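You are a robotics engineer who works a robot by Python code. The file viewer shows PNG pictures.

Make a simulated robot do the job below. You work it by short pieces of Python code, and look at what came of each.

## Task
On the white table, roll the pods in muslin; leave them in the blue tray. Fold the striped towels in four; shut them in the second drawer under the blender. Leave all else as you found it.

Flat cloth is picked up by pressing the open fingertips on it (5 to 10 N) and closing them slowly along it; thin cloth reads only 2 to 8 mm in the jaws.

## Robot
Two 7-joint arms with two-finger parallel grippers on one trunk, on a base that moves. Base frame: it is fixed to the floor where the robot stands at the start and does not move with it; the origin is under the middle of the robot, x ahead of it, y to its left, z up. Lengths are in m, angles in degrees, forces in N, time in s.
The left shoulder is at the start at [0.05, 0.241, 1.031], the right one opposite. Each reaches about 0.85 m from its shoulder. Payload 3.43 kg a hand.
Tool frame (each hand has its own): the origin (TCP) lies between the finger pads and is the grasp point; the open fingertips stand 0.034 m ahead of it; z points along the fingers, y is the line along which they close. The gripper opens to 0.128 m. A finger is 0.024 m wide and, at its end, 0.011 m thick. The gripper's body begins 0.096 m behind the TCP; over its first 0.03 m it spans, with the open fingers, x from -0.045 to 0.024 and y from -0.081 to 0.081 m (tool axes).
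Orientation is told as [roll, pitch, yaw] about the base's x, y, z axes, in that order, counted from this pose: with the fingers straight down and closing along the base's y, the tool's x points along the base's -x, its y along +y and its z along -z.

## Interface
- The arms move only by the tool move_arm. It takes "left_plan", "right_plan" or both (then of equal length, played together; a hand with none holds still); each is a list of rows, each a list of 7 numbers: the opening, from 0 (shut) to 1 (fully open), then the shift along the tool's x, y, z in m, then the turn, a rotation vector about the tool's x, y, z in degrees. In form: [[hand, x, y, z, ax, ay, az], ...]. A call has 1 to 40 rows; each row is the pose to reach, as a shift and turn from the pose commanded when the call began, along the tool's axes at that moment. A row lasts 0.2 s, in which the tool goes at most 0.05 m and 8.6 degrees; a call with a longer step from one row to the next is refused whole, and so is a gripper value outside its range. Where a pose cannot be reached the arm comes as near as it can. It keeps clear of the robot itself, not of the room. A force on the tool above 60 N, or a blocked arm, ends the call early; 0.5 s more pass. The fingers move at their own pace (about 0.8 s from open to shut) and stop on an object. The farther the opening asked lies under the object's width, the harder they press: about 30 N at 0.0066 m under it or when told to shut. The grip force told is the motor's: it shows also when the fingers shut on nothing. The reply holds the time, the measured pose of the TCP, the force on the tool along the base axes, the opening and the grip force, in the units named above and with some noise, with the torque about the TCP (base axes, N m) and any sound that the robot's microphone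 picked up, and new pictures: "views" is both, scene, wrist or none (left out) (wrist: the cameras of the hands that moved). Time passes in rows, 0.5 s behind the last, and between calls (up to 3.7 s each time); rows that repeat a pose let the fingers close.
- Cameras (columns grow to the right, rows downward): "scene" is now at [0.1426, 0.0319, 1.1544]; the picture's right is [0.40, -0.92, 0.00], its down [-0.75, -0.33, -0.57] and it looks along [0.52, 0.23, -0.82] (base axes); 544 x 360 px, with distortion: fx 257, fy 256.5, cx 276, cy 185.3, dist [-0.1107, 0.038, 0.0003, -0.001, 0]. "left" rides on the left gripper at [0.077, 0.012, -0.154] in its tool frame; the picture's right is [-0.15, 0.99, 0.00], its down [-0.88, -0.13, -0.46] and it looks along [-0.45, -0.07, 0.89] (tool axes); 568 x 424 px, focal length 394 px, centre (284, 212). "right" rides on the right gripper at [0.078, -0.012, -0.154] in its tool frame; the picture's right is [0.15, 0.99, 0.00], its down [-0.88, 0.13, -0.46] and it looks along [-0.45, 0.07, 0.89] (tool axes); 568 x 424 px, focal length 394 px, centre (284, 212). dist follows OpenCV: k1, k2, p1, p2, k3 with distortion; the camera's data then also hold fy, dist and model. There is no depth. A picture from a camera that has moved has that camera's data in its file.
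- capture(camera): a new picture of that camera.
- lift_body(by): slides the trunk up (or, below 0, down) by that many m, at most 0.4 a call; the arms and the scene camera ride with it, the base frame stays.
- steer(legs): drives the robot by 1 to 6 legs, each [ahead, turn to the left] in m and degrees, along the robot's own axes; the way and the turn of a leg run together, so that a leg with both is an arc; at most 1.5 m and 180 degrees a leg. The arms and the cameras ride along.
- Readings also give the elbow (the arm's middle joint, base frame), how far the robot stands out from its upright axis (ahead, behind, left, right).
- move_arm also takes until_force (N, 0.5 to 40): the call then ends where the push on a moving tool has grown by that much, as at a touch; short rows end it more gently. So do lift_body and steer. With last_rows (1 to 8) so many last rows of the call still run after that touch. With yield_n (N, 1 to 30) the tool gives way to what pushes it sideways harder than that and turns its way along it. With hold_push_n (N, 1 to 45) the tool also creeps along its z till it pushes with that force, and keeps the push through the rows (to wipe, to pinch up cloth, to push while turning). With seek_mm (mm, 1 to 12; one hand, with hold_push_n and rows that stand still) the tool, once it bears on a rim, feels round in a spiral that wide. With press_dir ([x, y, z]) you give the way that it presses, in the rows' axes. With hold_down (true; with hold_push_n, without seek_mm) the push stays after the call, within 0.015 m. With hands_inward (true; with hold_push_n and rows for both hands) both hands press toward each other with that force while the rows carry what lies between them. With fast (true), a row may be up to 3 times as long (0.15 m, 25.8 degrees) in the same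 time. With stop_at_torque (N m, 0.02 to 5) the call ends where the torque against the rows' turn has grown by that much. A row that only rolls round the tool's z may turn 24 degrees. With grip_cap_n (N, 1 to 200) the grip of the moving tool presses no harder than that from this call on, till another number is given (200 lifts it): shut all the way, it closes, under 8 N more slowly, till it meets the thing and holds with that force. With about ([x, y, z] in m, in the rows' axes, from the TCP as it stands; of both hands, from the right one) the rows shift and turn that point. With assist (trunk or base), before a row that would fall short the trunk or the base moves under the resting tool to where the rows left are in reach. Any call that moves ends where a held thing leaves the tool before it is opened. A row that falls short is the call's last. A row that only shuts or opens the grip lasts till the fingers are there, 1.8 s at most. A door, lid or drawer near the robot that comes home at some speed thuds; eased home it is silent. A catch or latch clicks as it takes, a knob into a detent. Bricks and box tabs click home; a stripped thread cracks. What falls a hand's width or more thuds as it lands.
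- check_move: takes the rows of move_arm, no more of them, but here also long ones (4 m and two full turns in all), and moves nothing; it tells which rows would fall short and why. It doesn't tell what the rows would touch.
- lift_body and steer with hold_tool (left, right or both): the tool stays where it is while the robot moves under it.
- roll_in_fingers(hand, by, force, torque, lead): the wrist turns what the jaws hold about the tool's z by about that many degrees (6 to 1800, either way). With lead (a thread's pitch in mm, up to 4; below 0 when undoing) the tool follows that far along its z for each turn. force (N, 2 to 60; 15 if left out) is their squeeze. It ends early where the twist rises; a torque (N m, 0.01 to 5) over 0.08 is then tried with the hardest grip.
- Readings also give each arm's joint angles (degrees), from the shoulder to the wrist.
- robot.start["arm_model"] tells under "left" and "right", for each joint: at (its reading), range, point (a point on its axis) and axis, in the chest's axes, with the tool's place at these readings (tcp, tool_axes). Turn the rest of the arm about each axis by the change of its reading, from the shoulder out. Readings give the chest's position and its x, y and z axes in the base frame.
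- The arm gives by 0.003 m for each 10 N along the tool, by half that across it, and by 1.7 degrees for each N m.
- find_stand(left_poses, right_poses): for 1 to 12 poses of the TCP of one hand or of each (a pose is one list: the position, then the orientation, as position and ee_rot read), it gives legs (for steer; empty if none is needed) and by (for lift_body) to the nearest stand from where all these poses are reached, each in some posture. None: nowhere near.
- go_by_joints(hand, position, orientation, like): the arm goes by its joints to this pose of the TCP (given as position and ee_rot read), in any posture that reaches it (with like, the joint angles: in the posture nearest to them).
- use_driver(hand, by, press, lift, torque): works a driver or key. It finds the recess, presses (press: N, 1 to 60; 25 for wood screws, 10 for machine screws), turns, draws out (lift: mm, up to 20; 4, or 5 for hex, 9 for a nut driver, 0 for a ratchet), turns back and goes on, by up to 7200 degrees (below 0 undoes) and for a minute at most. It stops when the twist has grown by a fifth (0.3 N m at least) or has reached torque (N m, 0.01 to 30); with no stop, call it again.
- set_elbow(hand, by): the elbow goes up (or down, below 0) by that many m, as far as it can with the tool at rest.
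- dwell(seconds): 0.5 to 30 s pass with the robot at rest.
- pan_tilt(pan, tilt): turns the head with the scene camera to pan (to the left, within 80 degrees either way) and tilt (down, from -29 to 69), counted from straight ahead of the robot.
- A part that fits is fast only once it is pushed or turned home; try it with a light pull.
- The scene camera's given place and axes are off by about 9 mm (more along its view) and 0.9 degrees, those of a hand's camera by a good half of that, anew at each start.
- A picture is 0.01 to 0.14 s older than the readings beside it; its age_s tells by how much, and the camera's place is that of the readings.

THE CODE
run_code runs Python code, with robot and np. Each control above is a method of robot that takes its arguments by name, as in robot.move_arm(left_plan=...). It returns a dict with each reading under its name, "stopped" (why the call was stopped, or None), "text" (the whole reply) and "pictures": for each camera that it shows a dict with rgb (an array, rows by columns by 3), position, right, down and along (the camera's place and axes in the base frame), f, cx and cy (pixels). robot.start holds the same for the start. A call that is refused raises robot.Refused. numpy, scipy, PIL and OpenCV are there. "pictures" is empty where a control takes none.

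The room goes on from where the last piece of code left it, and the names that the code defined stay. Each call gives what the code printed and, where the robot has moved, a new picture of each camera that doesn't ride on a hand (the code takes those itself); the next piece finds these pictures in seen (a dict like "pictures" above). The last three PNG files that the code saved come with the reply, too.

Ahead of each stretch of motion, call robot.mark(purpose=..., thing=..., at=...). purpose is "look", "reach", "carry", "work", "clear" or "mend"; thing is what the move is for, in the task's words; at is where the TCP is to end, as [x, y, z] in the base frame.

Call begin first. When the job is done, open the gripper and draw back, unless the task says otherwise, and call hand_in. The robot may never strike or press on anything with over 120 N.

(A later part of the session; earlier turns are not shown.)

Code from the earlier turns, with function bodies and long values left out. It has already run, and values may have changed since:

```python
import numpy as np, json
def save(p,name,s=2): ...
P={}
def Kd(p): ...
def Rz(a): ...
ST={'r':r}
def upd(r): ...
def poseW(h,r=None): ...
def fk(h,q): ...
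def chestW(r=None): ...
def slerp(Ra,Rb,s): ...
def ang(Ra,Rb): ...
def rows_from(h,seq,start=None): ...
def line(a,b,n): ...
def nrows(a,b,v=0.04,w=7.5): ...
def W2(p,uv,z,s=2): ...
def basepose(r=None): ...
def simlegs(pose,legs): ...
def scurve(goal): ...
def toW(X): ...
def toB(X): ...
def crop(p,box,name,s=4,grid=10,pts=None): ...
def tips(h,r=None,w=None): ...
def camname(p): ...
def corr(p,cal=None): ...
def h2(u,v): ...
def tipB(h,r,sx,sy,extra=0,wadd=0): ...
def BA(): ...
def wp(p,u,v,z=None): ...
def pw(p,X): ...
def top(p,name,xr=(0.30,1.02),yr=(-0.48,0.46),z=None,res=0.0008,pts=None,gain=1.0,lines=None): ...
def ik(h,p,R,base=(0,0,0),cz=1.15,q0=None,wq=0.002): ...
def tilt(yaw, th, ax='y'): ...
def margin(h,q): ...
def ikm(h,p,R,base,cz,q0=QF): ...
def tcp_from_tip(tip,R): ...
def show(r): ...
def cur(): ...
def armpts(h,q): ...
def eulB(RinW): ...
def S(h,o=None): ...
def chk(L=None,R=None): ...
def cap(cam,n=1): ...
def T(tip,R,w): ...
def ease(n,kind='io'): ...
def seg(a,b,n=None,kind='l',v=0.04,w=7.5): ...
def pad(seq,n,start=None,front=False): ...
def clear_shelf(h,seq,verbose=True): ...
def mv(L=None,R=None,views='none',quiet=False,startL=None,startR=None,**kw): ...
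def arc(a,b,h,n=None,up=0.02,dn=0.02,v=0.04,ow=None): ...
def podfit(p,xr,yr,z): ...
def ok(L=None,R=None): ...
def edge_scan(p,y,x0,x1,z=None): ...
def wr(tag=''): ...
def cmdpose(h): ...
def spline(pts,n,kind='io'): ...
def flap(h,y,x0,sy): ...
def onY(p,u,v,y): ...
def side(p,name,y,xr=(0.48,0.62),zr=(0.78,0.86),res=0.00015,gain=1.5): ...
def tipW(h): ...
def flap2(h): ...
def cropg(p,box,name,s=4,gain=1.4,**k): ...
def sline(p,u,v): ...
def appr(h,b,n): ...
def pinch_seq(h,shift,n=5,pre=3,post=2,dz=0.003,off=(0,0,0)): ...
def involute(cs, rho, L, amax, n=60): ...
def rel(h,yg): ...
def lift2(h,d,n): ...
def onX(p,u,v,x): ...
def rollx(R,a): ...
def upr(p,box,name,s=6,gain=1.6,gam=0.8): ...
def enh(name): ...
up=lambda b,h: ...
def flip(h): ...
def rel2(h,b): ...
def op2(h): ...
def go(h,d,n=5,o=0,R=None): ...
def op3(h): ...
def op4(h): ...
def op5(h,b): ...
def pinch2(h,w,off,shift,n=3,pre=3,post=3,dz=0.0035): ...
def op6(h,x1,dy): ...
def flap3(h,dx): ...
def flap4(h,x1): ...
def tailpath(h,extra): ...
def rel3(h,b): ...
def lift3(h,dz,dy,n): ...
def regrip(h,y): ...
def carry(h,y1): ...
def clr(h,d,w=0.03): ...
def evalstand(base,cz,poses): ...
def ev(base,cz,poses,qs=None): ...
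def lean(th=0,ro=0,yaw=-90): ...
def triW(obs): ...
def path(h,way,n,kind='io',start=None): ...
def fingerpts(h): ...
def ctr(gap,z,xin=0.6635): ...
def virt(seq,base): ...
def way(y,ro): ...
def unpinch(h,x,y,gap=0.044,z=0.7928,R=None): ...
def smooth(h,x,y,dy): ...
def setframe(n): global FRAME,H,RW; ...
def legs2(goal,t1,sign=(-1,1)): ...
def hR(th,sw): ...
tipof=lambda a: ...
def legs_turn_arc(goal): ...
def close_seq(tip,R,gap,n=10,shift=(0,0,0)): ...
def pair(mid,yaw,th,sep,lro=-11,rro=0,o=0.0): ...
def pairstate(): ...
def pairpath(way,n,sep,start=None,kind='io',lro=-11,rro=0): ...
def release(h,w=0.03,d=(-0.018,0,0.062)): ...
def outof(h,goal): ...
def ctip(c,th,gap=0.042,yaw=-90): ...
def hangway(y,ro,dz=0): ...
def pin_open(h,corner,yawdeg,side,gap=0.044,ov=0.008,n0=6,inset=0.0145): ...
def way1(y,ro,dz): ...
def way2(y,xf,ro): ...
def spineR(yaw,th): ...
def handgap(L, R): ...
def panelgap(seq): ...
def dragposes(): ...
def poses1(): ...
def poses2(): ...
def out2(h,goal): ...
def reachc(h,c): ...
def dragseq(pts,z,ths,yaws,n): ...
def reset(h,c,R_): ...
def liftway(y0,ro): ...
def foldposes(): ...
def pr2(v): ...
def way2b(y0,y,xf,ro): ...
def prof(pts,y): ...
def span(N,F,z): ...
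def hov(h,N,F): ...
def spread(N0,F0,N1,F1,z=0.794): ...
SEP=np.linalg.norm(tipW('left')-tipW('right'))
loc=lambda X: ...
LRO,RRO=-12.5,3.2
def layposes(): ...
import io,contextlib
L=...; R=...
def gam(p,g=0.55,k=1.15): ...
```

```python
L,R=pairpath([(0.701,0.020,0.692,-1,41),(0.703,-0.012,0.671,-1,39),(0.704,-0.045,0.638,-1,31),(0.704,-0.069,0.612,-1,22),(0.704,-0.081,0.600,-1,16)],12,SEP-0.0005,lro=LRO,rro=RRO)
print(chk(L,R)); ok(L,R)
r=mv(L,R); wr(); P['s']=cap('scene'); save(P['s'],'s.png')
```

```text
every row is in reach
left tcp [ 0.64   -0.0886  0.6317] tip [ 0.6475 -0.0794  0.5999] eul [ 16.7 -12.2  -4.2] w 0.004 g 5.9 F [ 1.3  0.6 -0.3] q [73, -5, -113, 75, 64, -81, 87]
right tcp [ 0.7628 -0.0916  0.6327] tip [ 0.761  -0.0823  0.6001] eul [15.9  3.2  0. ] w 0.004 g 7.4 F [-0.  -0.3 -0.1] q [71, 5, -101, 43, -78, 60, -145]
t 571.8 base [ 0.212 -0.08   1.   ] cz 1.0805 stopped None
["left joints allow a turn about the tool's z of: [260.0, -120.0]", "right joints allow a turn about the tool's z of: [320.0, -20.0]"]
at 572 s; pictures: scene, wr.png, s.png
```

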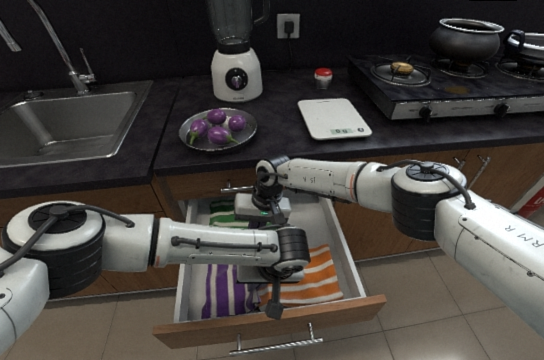

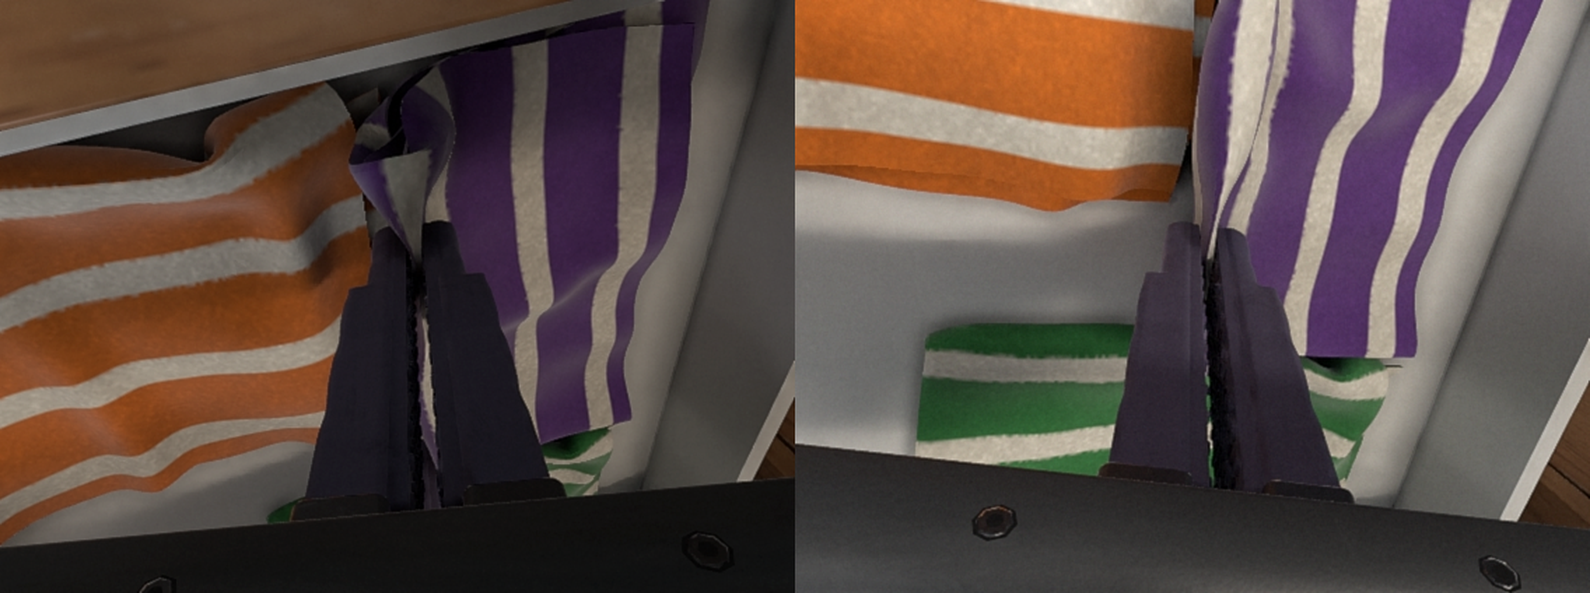

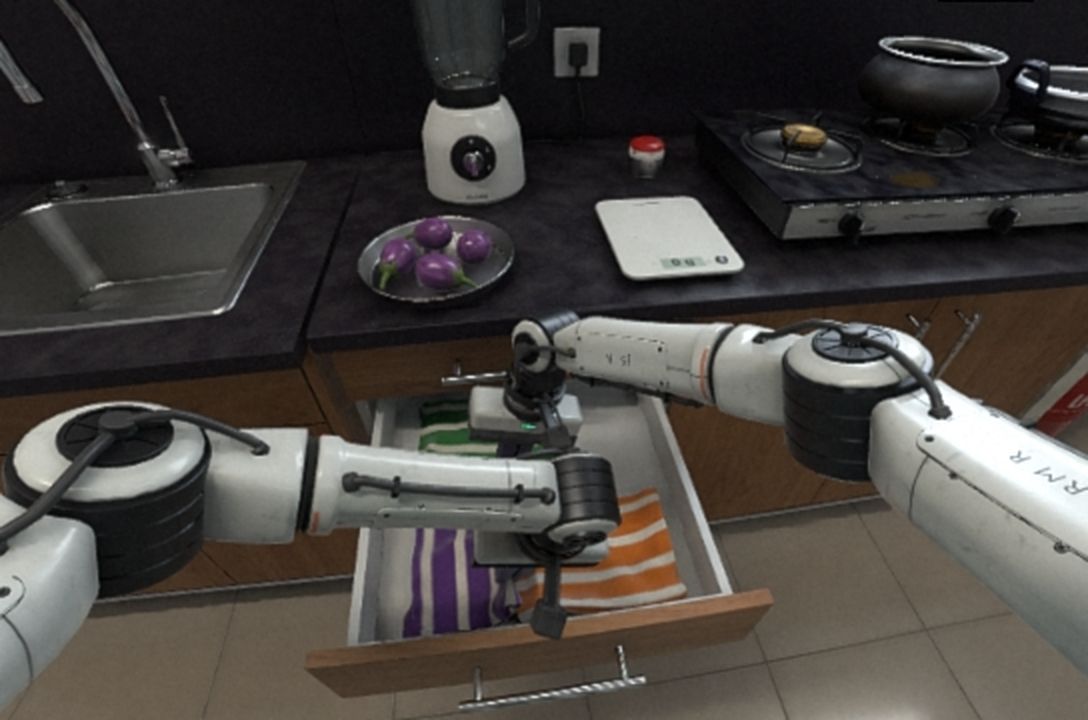

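```python
P['l']=cap('left',4)
top(gam(P['l'],0.7,1.1),'c1.png',xr=(0.55,0.87),yr=(-0.28,0.11),z=0.58,res=0.0004)
top(P['r'],'c2.png',xr=(0.55,0.87),yr=(-0.28,0.11),z=0.58,res=0.0004,gain=1.2)
top(gam(P['d4l'],0.8,1.1),'c3.png',xr=(0.55,0.87),yr=(-0.28,0.11),z=0.58,res=0.0004)
```

```text
at 572 s; pictures: c1.png, c2.png, c3.png
```

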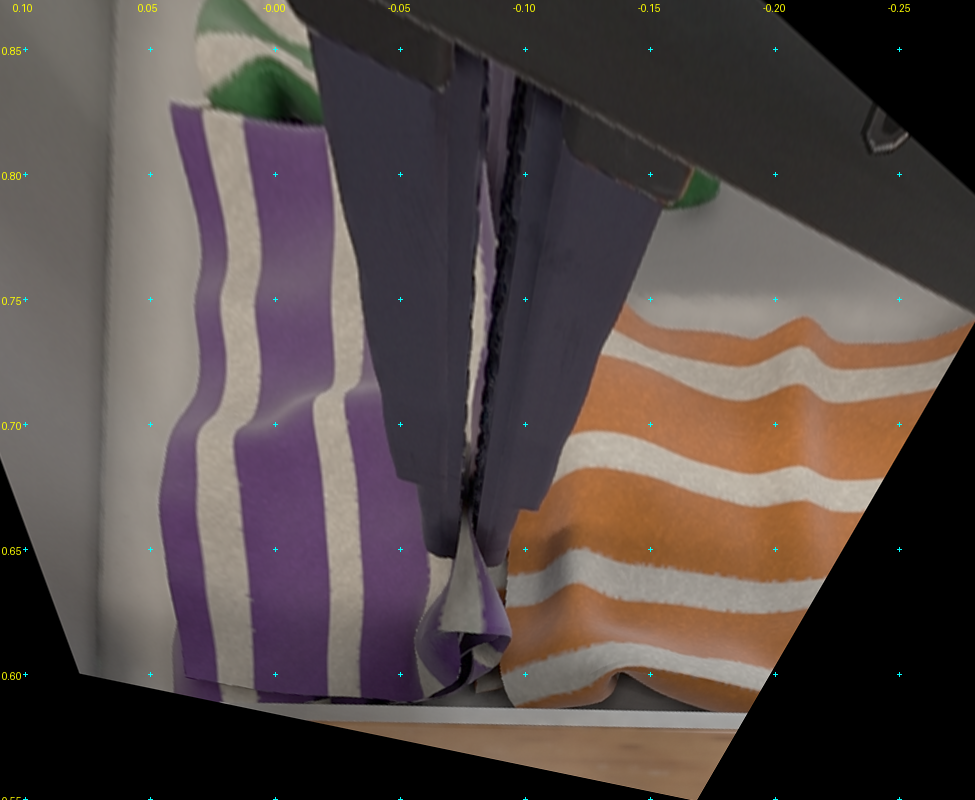

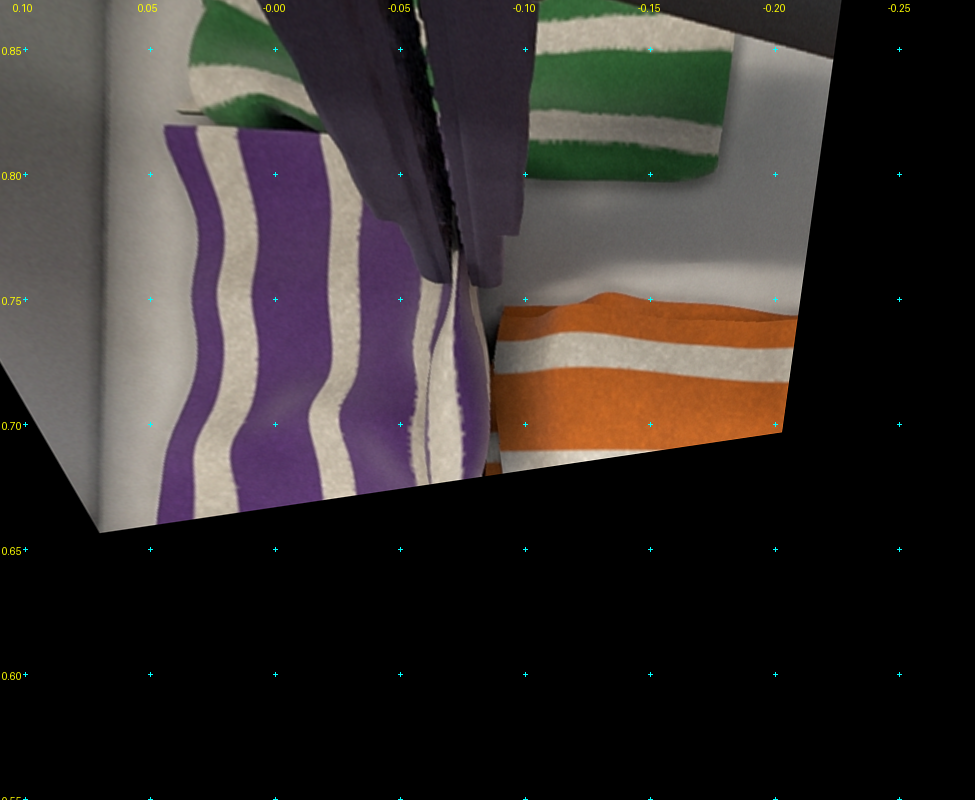

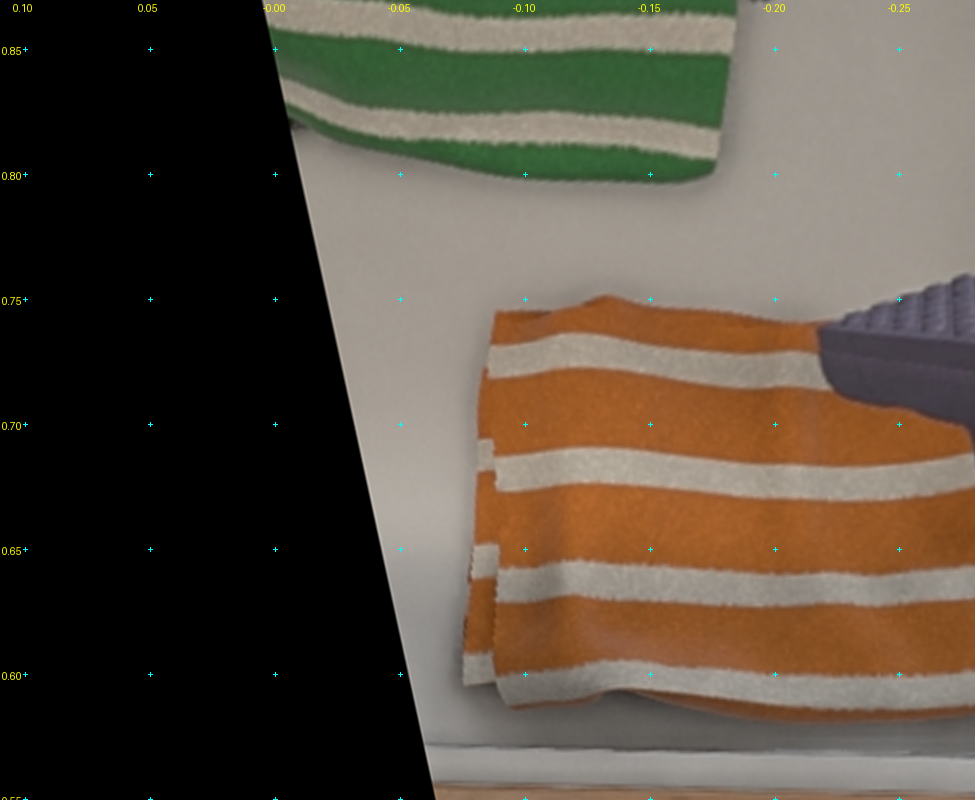

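```python
robot.mark(purpose='clear',thing='purple striped towel',at=list(toB((0.763,-0.11,0.70))))
L=release('left',0.032,(-0.006,-0.022,0.068)); R=release('right',0.032,(0.0,-0.022,0.068)); print(handgap(L,R)); ok(L,R); r=mv(L,R); wr(); P['s']=cap('scene'); save(P['s'],'s.png')
```

```text
[0.087 0.087 0.087 0.088 0.09  0.091 0.092 0.093]
left tcp [ 0.6344 -0.1102  0.6996] tip [ 0.642  -0.101   0.6678] eul [ 16.7 -12.2  -4.2] w 0.0317 g 0.0 F [ 1.3  0.3 -0.7] q [79, -6, -108, 80, 69, -88, 89]
right tcp [ 0.763  -0.1135  0.7005] tip [ 0.7611 -0.1042  0.6679] eul [15.9  3.2  0. ] w 0.032 g 0.0 F [ 1.7  0.1 -1.3] q [79, 13, -102, 57, -77, 64, -139]
t 574.3 base [ 0.212 -0.08   1.   ] cz 1.0804 stopped None
["left joints allow a turn about the tool's z of: [260.0, -120.0]", "right joints allow a turn about the tool's z of: [330.0, -30.0]"]
at 574 s; pictures: scene, wr.png, s.png
```

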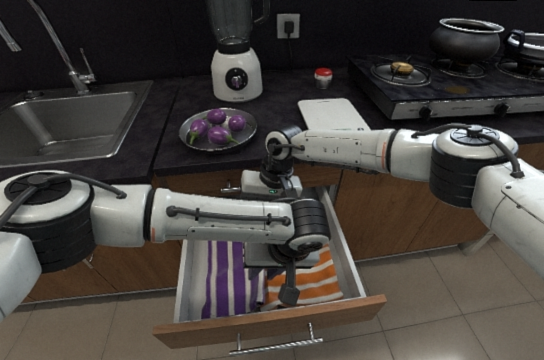

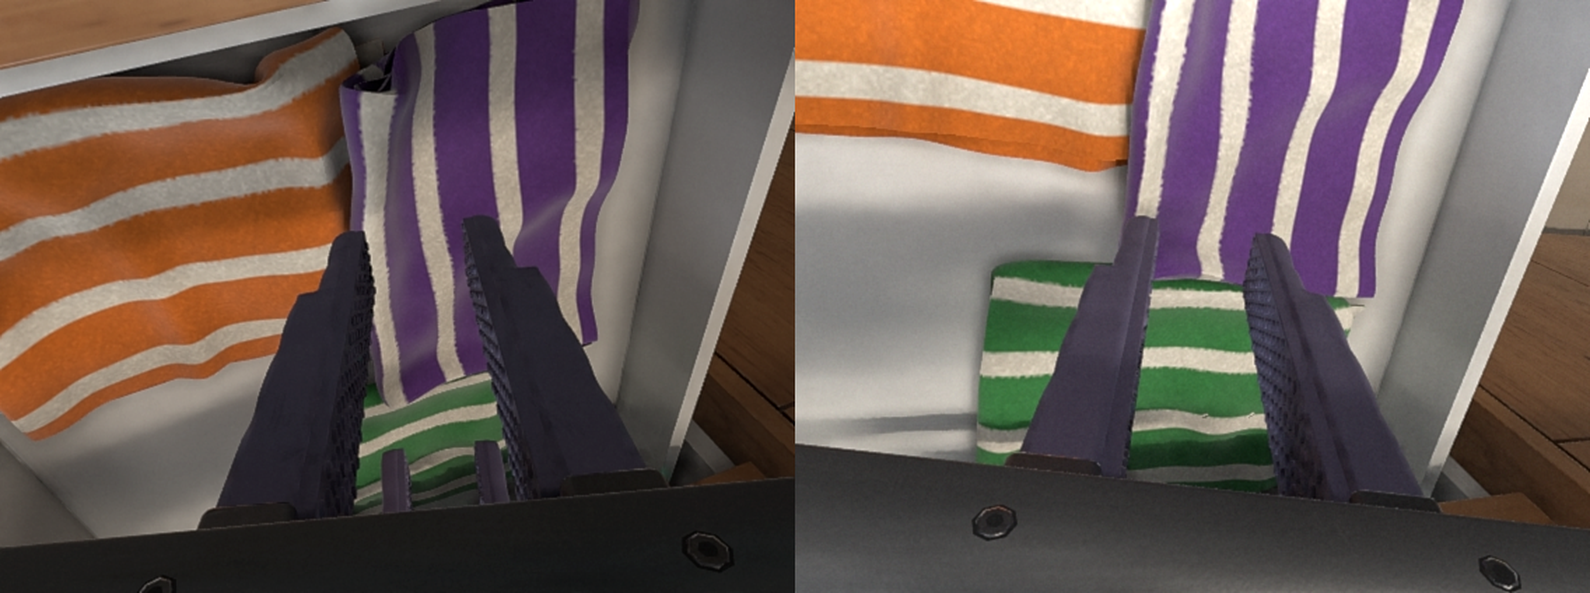

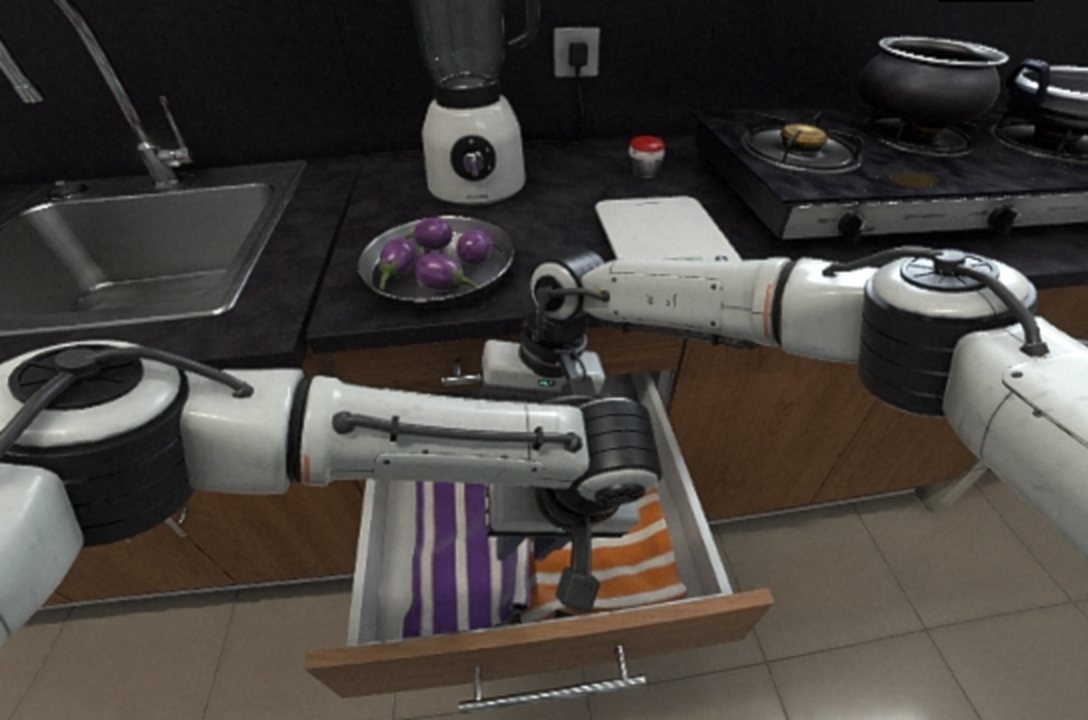

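```python
P['l']=cap('left',4); P['s']=cap('scene',4)
top(gam(P['l'],0.7,1.1),'c1.png',xr=(0.55,0.87),yr=(-0.2,0.11),z=0.585,res=0.0004)
crop(gam(P['l']),(220,0,340,120),'c2.png',s=8)
crop(gam(P['s'],0.7,1.1),(195,255,295,325),'c3.png',s=10)
print(triW([(P['l'],378/1.4,93/1.4),(P['s'],520/2,604/2)]))
print(triW([(P['l'],397/1.4,404/1.4),(P['r'],(1145-795)/1.4,272/1.4)]))
print(triW([(P['l'],596/1.4,341/1.4),(P['r'],(1372-795)/1.4,297/1.4)]))
```

```text
(array([ 0.6022, -0.0942,  0.6147]), array([0.8, 0.8]))
(array([ 0.7958, -0.1099,  0.5995]), array([2.7, 2.7]))
(array([0.8151, 0.0346, 0.5887]), array([0.7, 0.7]))
at 574 s; pictures: c1.png, c2.png, c3.png
```

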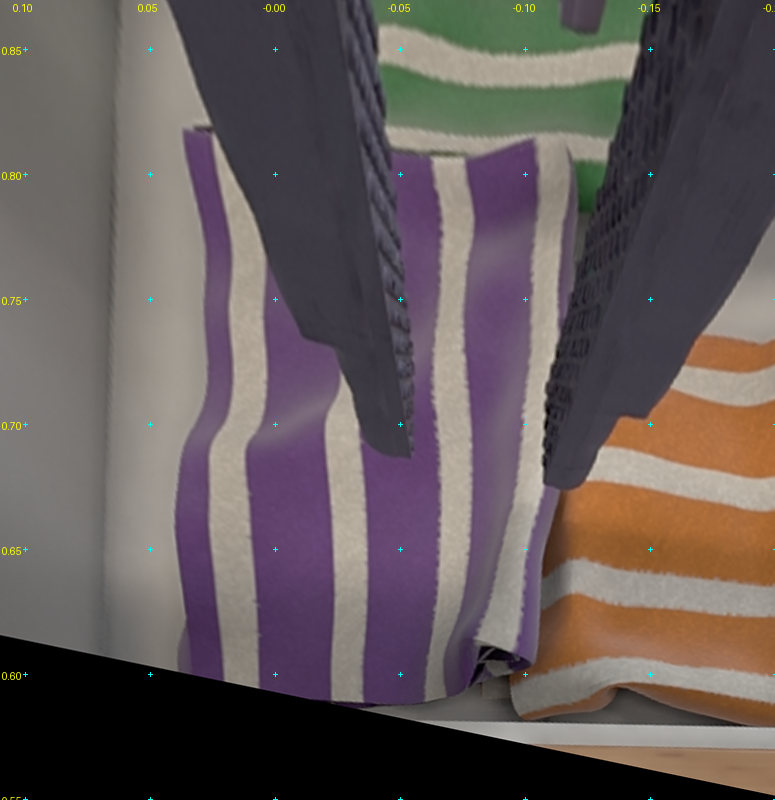

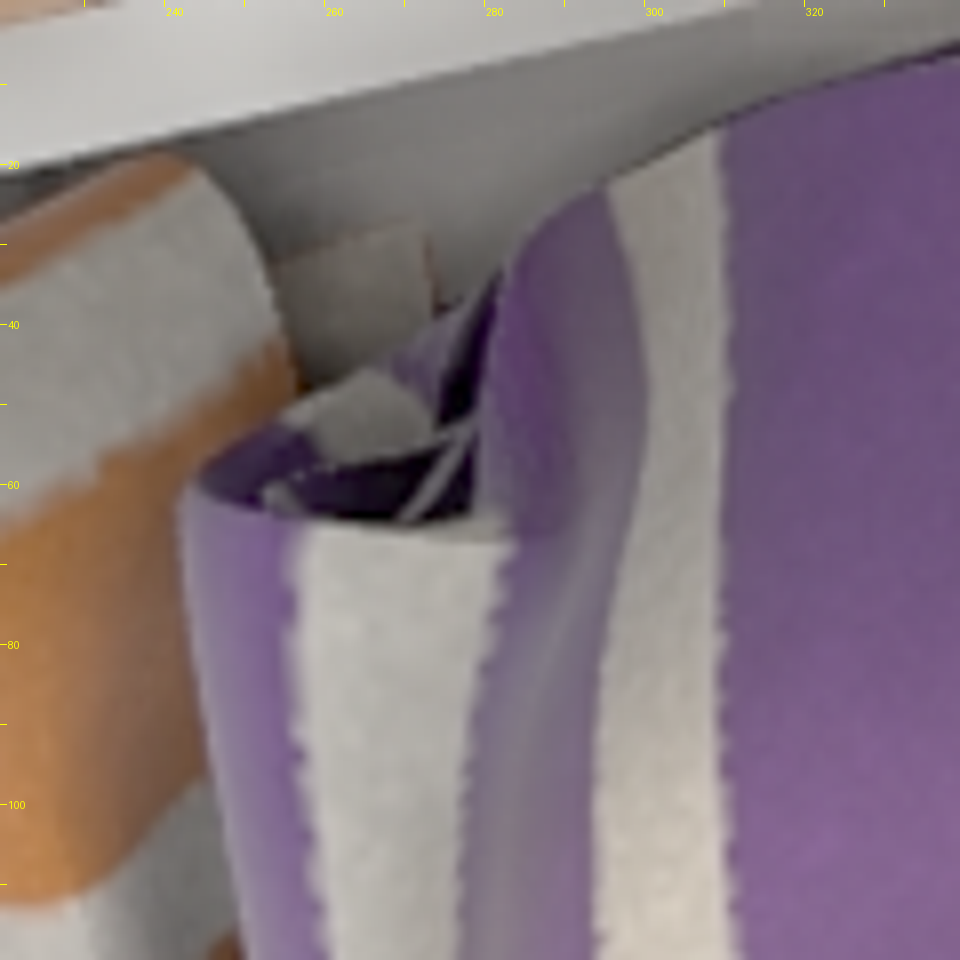

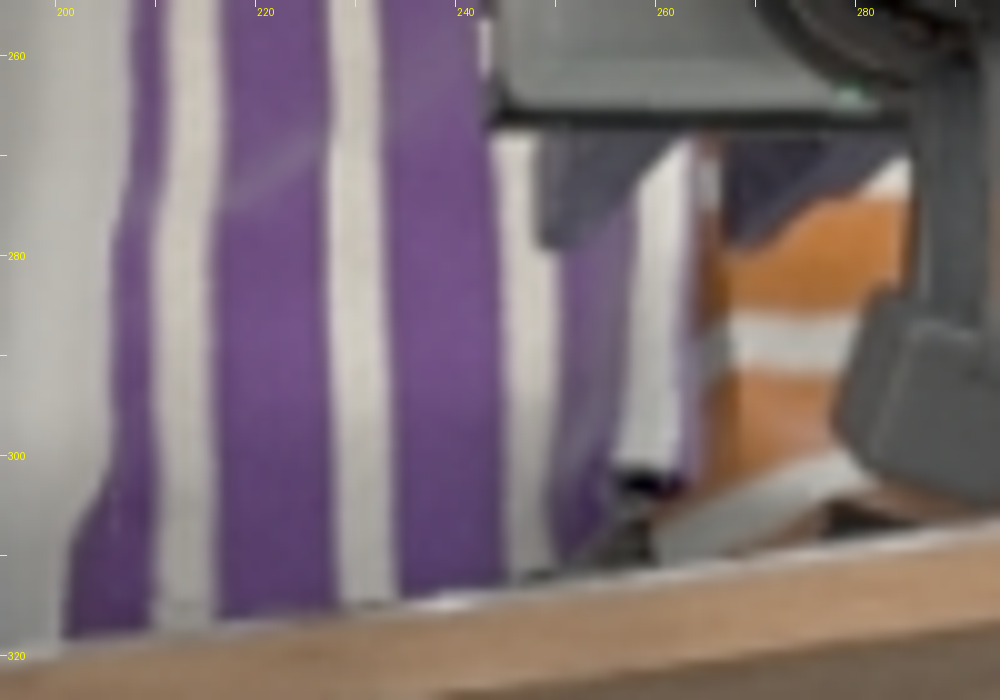

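```python
Rl0=poseW('left')[1]; Rr0=poseW('right')[1]; tl,tr=tipW('left'),tipW('right')
RLrest=rollx(spineR(-25,10),-12)
L=path('left',[(tl+[-0.004,0.03,0.055],slerp(Rl0,RLrest,0.2),0.04),((0.62,0.06,0.775),slerp(Rl0,RLrest,0.7),0.07),((0.60,0.16,0.785),RLrest,0.09)],16,kind='io')
RP0=lean(33,15,-90)
R=path('right',[(tr+[-0.005,-0.025,0.045],slerp(Rr0,RP0,0.1),0.025),((0.66,-0.165,0.745),slerp(Rr0,RP0,0.55),0.01),((0.53,-0.14,0.725),RP0,0.0)],16)
print(chk(L,R)); print(max(ang(a[1],b_[1]) for a,b_ in zip(R,R[1:])))
b,cz=cur(); ql=np.array(ST['r']['left_joint angles']); qr=np.array(ST['r']['right_joint angles'])
def armballs(p,R_,pts):
    return [(pts[5],0.062),(pts[3],0.075)]+[(pts[3]+(pts[5]-pts[3])*s,0.055) for s in(0.25,0.5,0.75)]+[(p+R_@np.array([0.078,0,-0.154]),0.03)]+[(p+R_@np.array([-0.01,y,-0.115]),0.04) for y in(-0.05,0,0.05)]+[(p+R_@np.array([0,0,-0.17]),0.045)]
for a,c in zip(L,R):
    ql,_,_,pl_=ik('left',a[0],a[1],b,cz,ql); qr,_,_,pr_=ik('right',c[0],c[1],b,cz,qr)
    d=min(np.linalg.norm(x-y)-rx-ry for x,rx in armballs(a[0],a[1],pl_) for y,ry in armballs(c[0],c[1],pr_))
    print(tipof(a).round(3),tipof(c).round(3),round(d,3),qr.round())
f=io.StringIO()
with contextlib.redirect_stdout(f): ev(b,cz,[('right',np.array([0.535,-0.125,0.642]),RP0),('right',np.array([0.72,-0.128,0.642]),lean(46,12)),('right',np.array([0.91,-0.131,0.642]),lean(58,10))],qs={'left':ql,'right':qr})
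print(f.getvalue())
```

```text
right hand would fall short: row 14, 15, 16 (row 14: joint 4 at its end (1 is at the shoulder); short by 0.004 m and 1.0 degrees; the last pose is in reach with the trunk moved by 0.05 m; with assist the robot looks for a place from which the rows are in reach)
8.518435122509578
[ 0.641 -0.097  0.679] [ 0.761 -0.111  0.681] 0.019 [  81.   16. -102.   62.  -77.   63. -135.]
[ 0.641 -0.091  0.693] [ 0.759 -0.119  0.697] 0.022 [  82.   19. -102.   66.  -77.   63. -131.]
[ 0.64  -0.083  0.708] [ 0.757 -0.128  0.711] 0.017 [  84.   23. -102.   71.  -77.   62. -126.]
[ 0.638 -0.072  0.722] [ 0.751 -0.136  0.72 ] 0.011 [  85.   27. -102.   78.  -79.   59. -118.]
[ 0.636 -0.058  0.733] [ 0.739 -0.144  0.728] 0.011 [  87.   32. -103.   87.  -83.   55. -106.]
[ 0.634 -0.039  0.744] [ 0.72  -0.153  0.736] 0.021 [  88.   38. -105.   97.  -89.   51.  -92.]
[ 0.631 -0.017  0.754] [ 0.697 -0.16   0.741] 0.044 [  88.   43. -105.  107.  -98.   49.  -76.]
[0.628 0.007 0.762] [ 0.673 -0.164  0.744] 0.072 [  87.   47. -105.  116. -109.   49.  -58.]
[0.624 0.032 0.769] [ 0.651 -0.165  0.745] 0.099 [  84.   50. -103.  124. -120.   52.  -42.]
[0.621 0.056 0.774] [ 0.63  -0.164  0.744] 0.126 [  80.   51. -102.  130. -130.   56.  -27.]
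[0.617 0.078 0.778] [ 0.609 -0.162  0.743] 0.149 [  76.   50. -101.  135. -139.   62.  -14.]
[0.613 0.098 0.781] [ 0.59  -0.158  0.74 ] 0.17 [  71.   49. -101.  140. -147.   69.   -3.]
[0.609 0.117 0.783] [ 0.571 -0.154  0.737] 0.188 [  67.   46. -101.  143. -154.   76.    7.]
[0.606 0.134 0.784] [ 0.555 -0.149  0.733] 0.203 [  65.   41. -102.  143. -158.   83.   15.]
[0.603 0.149 0.785] [ 0.541 -0.144  0.729] 0.216 [  62.   36. -104.  143. -162.   90.   22.]
[0.6   0.16  0.785] [ 0.53  -0.14   0.725] 0.225 [  67.   30. -112.  143. -163.   93.   33.]
   r [ 0.535 -0.125  0.642] q [89, 1, -146, 131, -163, 77, 75] m1 err 2 1.0 shelf 0.057 wrist [ 0.39 -0.18  0.86] elb [ 0.57 -0.31  1.06]
   r [ 0.72  -0.128  0.642] q [92, 4, -146, 106, -163, 62, 64] m1 err 1 1.1 shelf 0.047 wrist [ 0.53 -0.16  0.83] elb [ 0.57 -0.33  1.07]
   r [ 0.91  -0.131  0.642] q [82, -1, -146, 63, -163, 43, 55] m1 err 1 1.4 shelf 0.089 wrist [ 0.68 -0.15  0.79] elb [ 0.57 -0.3   1.02]
at 574 s; pictures: scene
```

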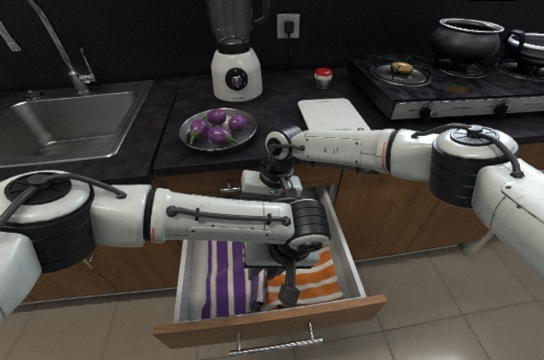

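```python
RPa=lean(24,-24,-90)
L=path('left',[(tl+[-0.006,0.012,0.05],slerp(Rl0,RPa,0.15),0.025),((0.59,-0.045,0.738),slerp(Rl0,RPa,0.6),0.01),((0.525,-0.02,0.725),RPa,0.0)],18)
RRrest=Rz(np.radians(-20))@tilt(0,8)
R=path('right',[(tr+[-0.002,-0.04,0.055],slerp(Rr0,RRrest,0.2),0.045),((0.72,-0.26,0.77),slerp(Rr0,RRrest,0.6),0.09),((0.66,-0.37,0.79),RRrest,0.128)],18)
print(chk(L,R)); print(max(ang(a[1],b_[1]) for a,b_ in zip(L,L[1:])))
ql=np.array(ST['r']['left_joint angles']); qr=np.array(ST['r']['right_joint angles'])
for a,c in zip(L,R):
    ql,_,_,pl_=ik('left',a[0],a[1],b,cz,ql); qr,_,_,pr_=ik('right',c[0],c[1],b,cz,qr)
    d=min(np.linalg.norm(x-y)-rx-ry for x,rx in armballs(a[0],a[1],pl_) for y,ry in armballs(c[0],c[1],pr_))
    print(tipof(a).round(3),tipof(c).round(3),round(d,3),ql.round(),qr.round())
f=io.StringIO()
with contextlib.redirect_stdout(f): ev(b,cz,[('left',np.array([0.535,-0.07,0.642]),lean(33,-12)),('left',np.array([0.72,-0.073,0.642]),lean(46,-10)),('left',np.array([0.91,-0.076,0.642]),lean(58,-10))],qs={'left':ql,'right':qr})
print(f.getvalue())
```

```text
left hand would fall short: row 17, 18 (row 17: joint 4 at its end (1 is at the shoulder); short by 0.005 m and 2.0 degrees; the last pose is in reach with the trunk moved by 0.05 m; with assist the robot looks for a place from which the rows are in reach)
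6.788036971674674
[ 0.642 -0.1    0.677] [ 0.761 -0.109  0.678] 0.02 [  81.   -6. -108.   82.   69.  -88.   88.] [  81.   15. -102.   60.  -77.   64. -137.]
[ 0.641 -0.098  0.688] [ 0.761 -0.116  0.69 ] 0.023 [  82.   -5. -108.   86.   69.  -88.   87.] [  82.   16. -102.   63.  -77.   65. -135.]
[ 0.64  -0.095  0.701] [ 0.76  -0.125  0.703] 0.028 [  84.   -3. -107.   89.   69.  -88.   86.] [  84.   18. -103.   66.  -78.   65. -132.]
[ 0.638 -0.092  0.712] [ 0.76  -0.136  0.716] 0.035 [  85.   -2. -107.   93.   68.  -88.   85.] [  86.   20. -103.   69.  -78.   66. -130.]
[ 0.635 -0.088  0.719] [ 0.759 -0.149  0.726] 0.047 [  87.    0. -107.   97.   67.  -88.   84.] [  88.   22. -103.   72.  -79.   67. -127.]
[ 0.631 -0.082  0.724] [ 0.756 -0.165  0.736] 0.062 [  88.    3. -108.  103.   65.  -86.   82.] [  89.   25. -104.   75.  -80.   67. -125.]
[ 0.624 -0.074  0.729] [ 0.75  -0.184  0.745] 0.082 [  89.    6. -109.  109.   62.  -84.   79.] [  91.   28. -105.   80.  -81.   68. -122.]
[ 0.616 -0.066  0.733] [ 0.742 -0.205  0.754] 0.107 [  91.    9. -110.  115.   59.  -83.   77.] [  93.   32. -106.   84.  -82.   68. -120.]
[ 0.606 -0.057  0.736] [ 0.734 -0.227  0.761] 0.135 [  92.   13. -112.  121.   55.  -80.   74.] [  95.   35. -106.   89.  -84.   69. -117.]
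[ 0.596 -0.049  0.738] [ 0.725 -0.249  0.767] 0.165 [  93.   16. -115.  127.   51.  -78.   71.] [  96.   39. -107.   93.  -85.   70. -115.]
[ 0.586 -0.043  0.738] [ 0.716 -0.269  0.772] 0.193 [  94.   19. -117.  131.   47.  -75.   68.] [  98.   42. -108.   97.  -86.   71. -113.]
[ 0.576 -0.038  0.737] [ 0.707 -0.288  0.777] 0.22 [  95.   22. -120.  135.   42.  -73.   65.] [  99.   46. -109.  100.  -88.   71. -111.]
[ 0.566 -0.033  0.736] [ 0.698 -0.306  0.781] 0.243 [  95.   25. -122.  138.   38.  -70.   62.] [ 101.   49. -109.  103.  -89.   72. -110.]
[ 0.556 -0.029  0.734] [ 0.689 -0.323  0.784] 0.263 [  95.   27. -125.  140.   33.  -68.   59.] [ 102.   52. -110.  106.  -91.   73. -108.]
[ 0.547 -0.026  0.732] [ 0.68  -0.337  0.786] 0.279 [  96.   29. -128.  142.   29.  -65.   57.] [ 103.   54. -111.  109.  -92.   74. -107.]
[ 0.538 -0.023  0.73 ] [ 0.673 -0.35   0.788] 0.293 [  95.   31. -130.  143.   26.  -63.   53.] [ 103.   57. -111.  111.  -93.   75. -106.]
[ 0.531 -0.021  0.727] [ 0.666 -0.361  0.789] 0.304 [  95.   33. -131.  143.   24.  -60.   49.] [ 104.   59. -112.  113.  -94.   76. -105.]
[ 0.525 -0.02   0.725] [ 0.66 -0.37  0.79] 0.313 [  93.   36. -131.  143.   22.  -58.   45.] [ 105.   60. -112.  115.  -95.   76. -105.]
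   l [ 0.535 -0.07   0.642] q [76, 9, -130, 126, 18, -83, 52] m16 err 0 0.0 shelf 0.122 wrist [ 0.39 -0.02  0.86] elb [0.55 0.2  0.99]
   l [ 0.72  -0.073  0.642] q [80, 8, -130, 100, 17, -67, 44] m17 err 0 0.0 shelf 0.099 wrist [ 0.53 -0.04  0.83] elb [0.56 0.19 1.02]
   l [ 0.91  -0.076  0.642] q [73, -3, -130, 55, 13, -43, 41] m16 err 0 0.0 shelf 0.133 wrist [ 0.68 -0.05  0.78] elb [0.55 0.13 0.98]
at 574 s; pictures: scene
```

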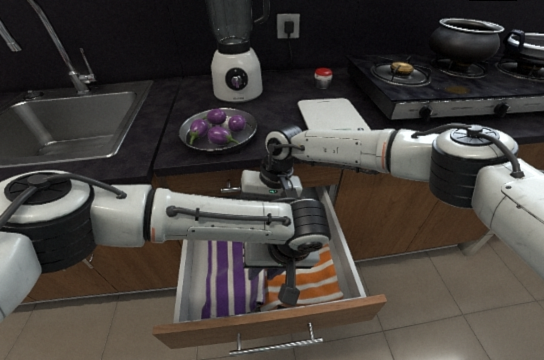

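```python
RPa=lean(18,-20,-90)
L=path('left',[(tl+[-0.006,0.012,0.05],slerp(Rl0,RPa,0.15),0.025),((0.605,-0.05,0.736),slerp(Rl0,RPa,0.6),0.01),((0.57,-0.03,0.735),RPa,0.0)],16)
R=path('right',[(tr+[-0.002,-0.04,0.055],slerp(Rr0,RRrest,0.2),0.045),((0.72,-0.26,0.77),slerp(Rr0,RRrest,0.6),0.09),((0.66,-0.37,0.79),RRrest,0.128)],16)
print(max(ang(a[1],b_[1]) for a,b_ in zip(L,L[1:]))); ok(L,R)
robot.mark(purpose='reach',thing='second drawer under the blender',at=list(toB((0.51,-0.10,0.672))))
r=mv(L,R); P['s']=cap('scene',3); save(P['s'],'s.png'); P['l']=cap('left',4)
crop(gam(P['l'],0.7,1.1),(0,0,568,424),'c1.png',s=2,grid=20)
top(P['s'],'t1.png',xr=(0.48,1.0),yr=(-0.38,0.14),z=0.58,res=0.0006,gain=1.3)
```

```text
7.5084483151653245
left tcp [ 0.559  -0.0192  0.7653] tip [ 0.5694 -0.0304  0.7349] eul [ 17.9 -20.2 -90.1] w 0.0 g 23.4 F [ 0.9 -0.1 -0.1] q [98, 35, -123, 134, 46, -52, 28]
right tcp [ 0.6553 -0.3686  0.8241] tip [ 0.6596 -0.3701  0.7904] eul [ -0.   -7.7 -19.9] w 0.128 g 0.1 F [ 0.3  1.3 -0.6] q [104, 60, -112, 114, -95, 76, -105]
t 577.9 base [ 0.212 -0.08   1.   ] cz 1.0817 stopped None
["left joints allow a turn about the tool's z of: [230.0, -220.0]", "right joints allow a turn about the tool's z of: [270.0, -60.0]"]
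at 578 s; pictures: scene, s.png, c1.png, t1.png
```

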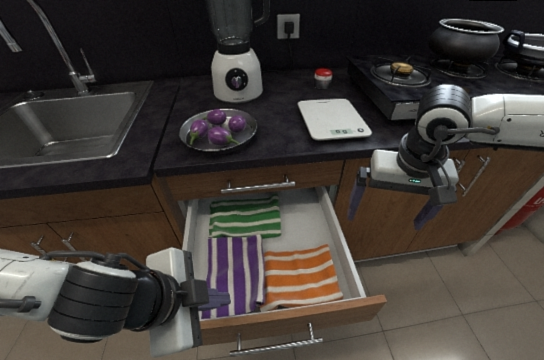

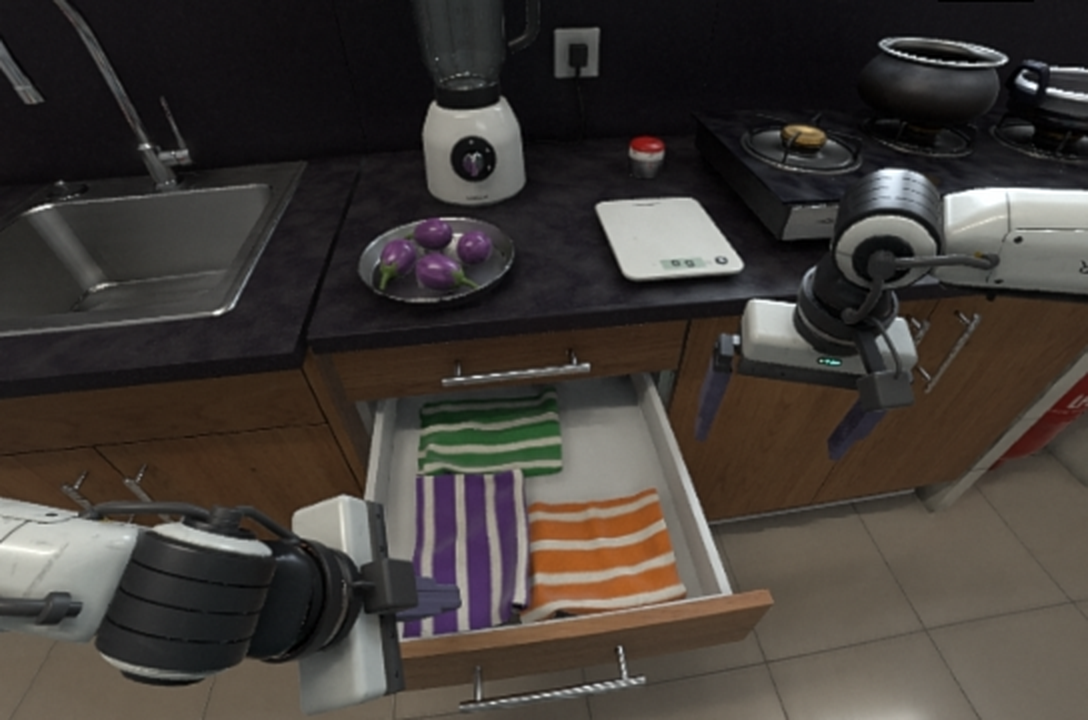

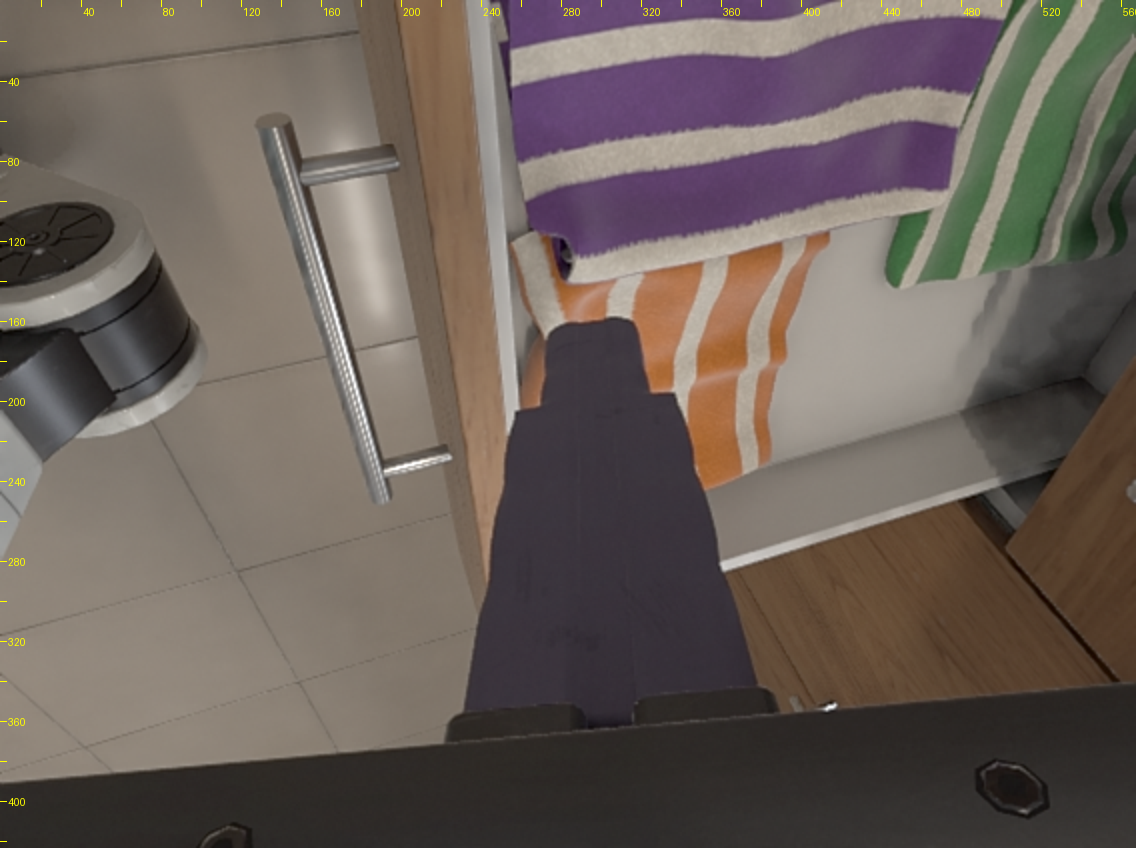

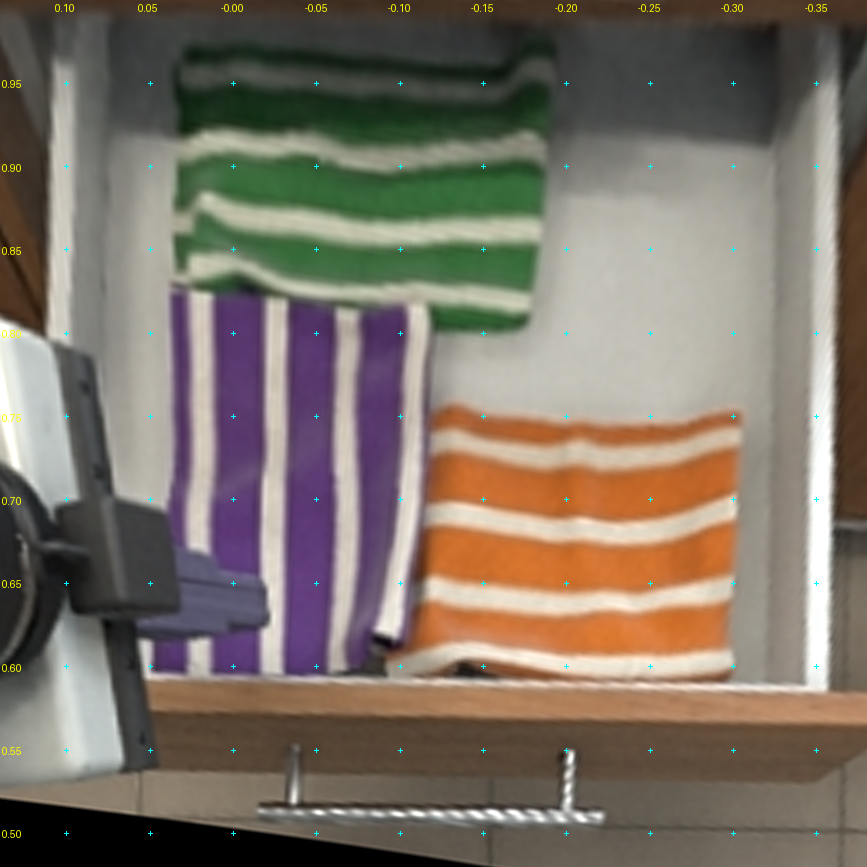

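```python
cropg(P['c'],(240,95,330,150),'c1.png',s=12,gain=1.3)
print('bar end',triW([(P['l'],273/2,120/2),(P['s'],461/2,707/2)]),triW([(P['l'],381/2,500/2),(P['s'],644/2,681/2)]))
print('post feet',triW([(P['l'],395/2,157/2),(P['s'],477/2,670/2)]),triW([(P['l'],449/2,455/2),(P['s'],621/2,648/2)]))
print('top bar',wp(P['s'],444/2,382/2,0.7275),wp(P['s'],590/2,367/2,0.7275),'feet',wp(P['s'],459/2,365/2,0.7275),wp(P['s'],574/2,353/2,0.7275))
```

```text
bar end (array([ 0.5074, -0.0185,  0.5965]), array([1.9, 1.9])) (array([ 0.5021, -0.2169,  0.5983]), array([1.3, 1.3]))
post feet (array([ 0.5432, -0.0383,  0.5966]), array([0.6, 0.6])) (array([ 0.5409, -0.2009,  0.5952]), array([1.4, 1.4]))
top bar [ 0.8669 -0.0273  0.7275] [ 0.8645 -0.2249  0.7275] feet [ 0.8967 -0.048   0.7275] [ 0.8957 -0.2085  0.7275]
at 578 s; pictures: c1.png
```

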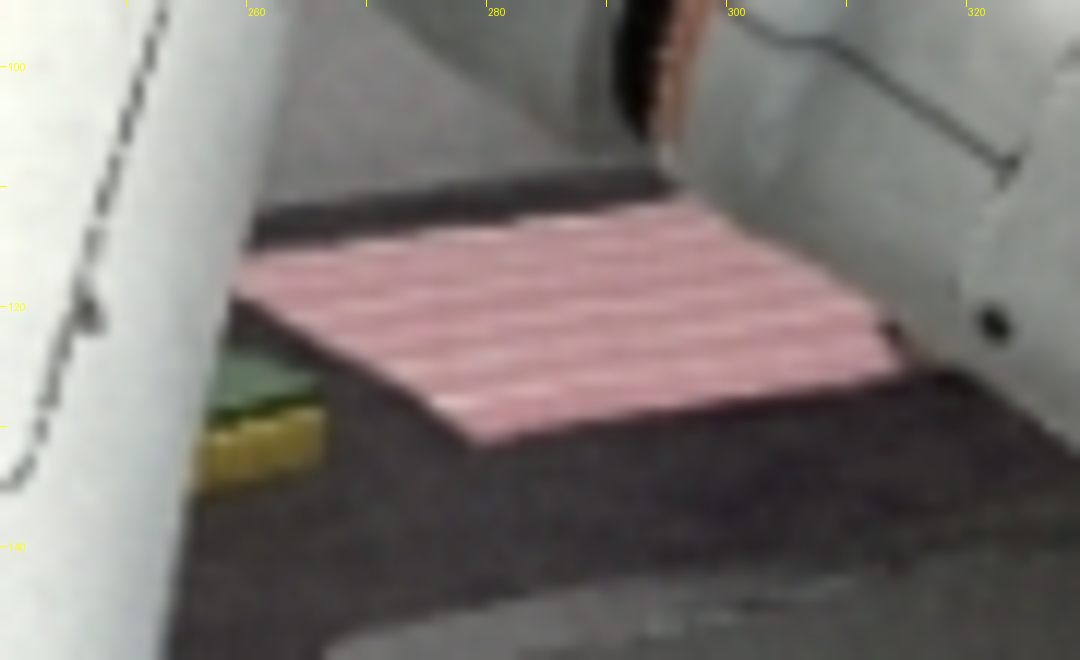

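```python
for z in(0.78,0.80):
    c=np.array([wp(P['c'],u,v,z) for u,v in[(257,116),(297,110.5),(316,125),(279.5,131.5)]]); print(c.round(2).tolist(),np.linalg.norm(c-np.roll(c,1,0),axis=1).round(3))
print(triW([(P['s'],622/2,275/2),(P['d4'],593/2,297/2)]))
```

```text
[[1.23, 1.4, 0.78], [1.53, 1.39, 0.78], [1.43, 1.05, 0.78], [1.19, 1.05, 0.78]] [0.351 0.303 0.359 0.241]
[[1.19, 1.33, 0.8], [1.48, 1.32, 0.8], [1.38, 1.0, 0.8], [1.15, 1.0, 0.8]] [0.334 0.288 0.342 0.229]
(array([ 0.9619, -0.2909,  0.8018]), array([4.1, 4.1]))
at 578 s; pictures: none, as the robot has not moved
```

```python
RP0=lean(32,-4)
L=path('left',[((0.528,-0.066,0.724),slerp(RPa,RP0,0.45),0),((0.508,-0.098,0.682),slerp(RPa,RP0,0.85),0),((0.524,-0.106,0.644),RP0,0)],10,start=S('left',0))
print(chk(L)); print(np.round([tipof(x) for x in L],3).tolist()); ok(L)
r=mv(L); P['s']=cap('scene'); save(P['s'],'s.png'); wr()
```

```text
left hand would fall short: row 7, 8, 9, 10 (row 7: the arm would meet the robot's body; short by 0.012 m and 2.0 degrees; another posture of the arm reaches the last pose; with assist the robot looks for a place from which the rows are in reach)
[[0.561, -0.036, 0.735], [0.551, -0.045, 0.733], [0.539, -0.054, 0.729], [0.529, -0.065, 0.724], [0.519, -0.077, 0.715], [0.511, -0.089, 0.699], [0.508, -0.098, 0.683], [0.511, -0.102, 0.668], [0.518, -0.105, 0.654], [0.524, -0.106, 0.644]]
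Traceback (most recent call last):
  File "code239", line 3, in <module>
    print(chk(L)); print(np.round([tipof(x) for x in L],3).tolist()); ok(L)
                                                                      ~~^^^
  File "code33", line 6, in ok
    if 'every row is in reach' not in t: raise RuntimeError(t)
                                         ^^^^^^^^^^^^^^^^^^^^^
RuntimeError: left hand would fall short: row 7, 8, 9, 10 (row 7: the arm would meet the robot's body; short by 0.012 m and 2.0 degrees; another posture of the arm reaches the last pose; with assist the robot looks for a place from which the rows are in reach)
at 578 s; pictures: scene
```

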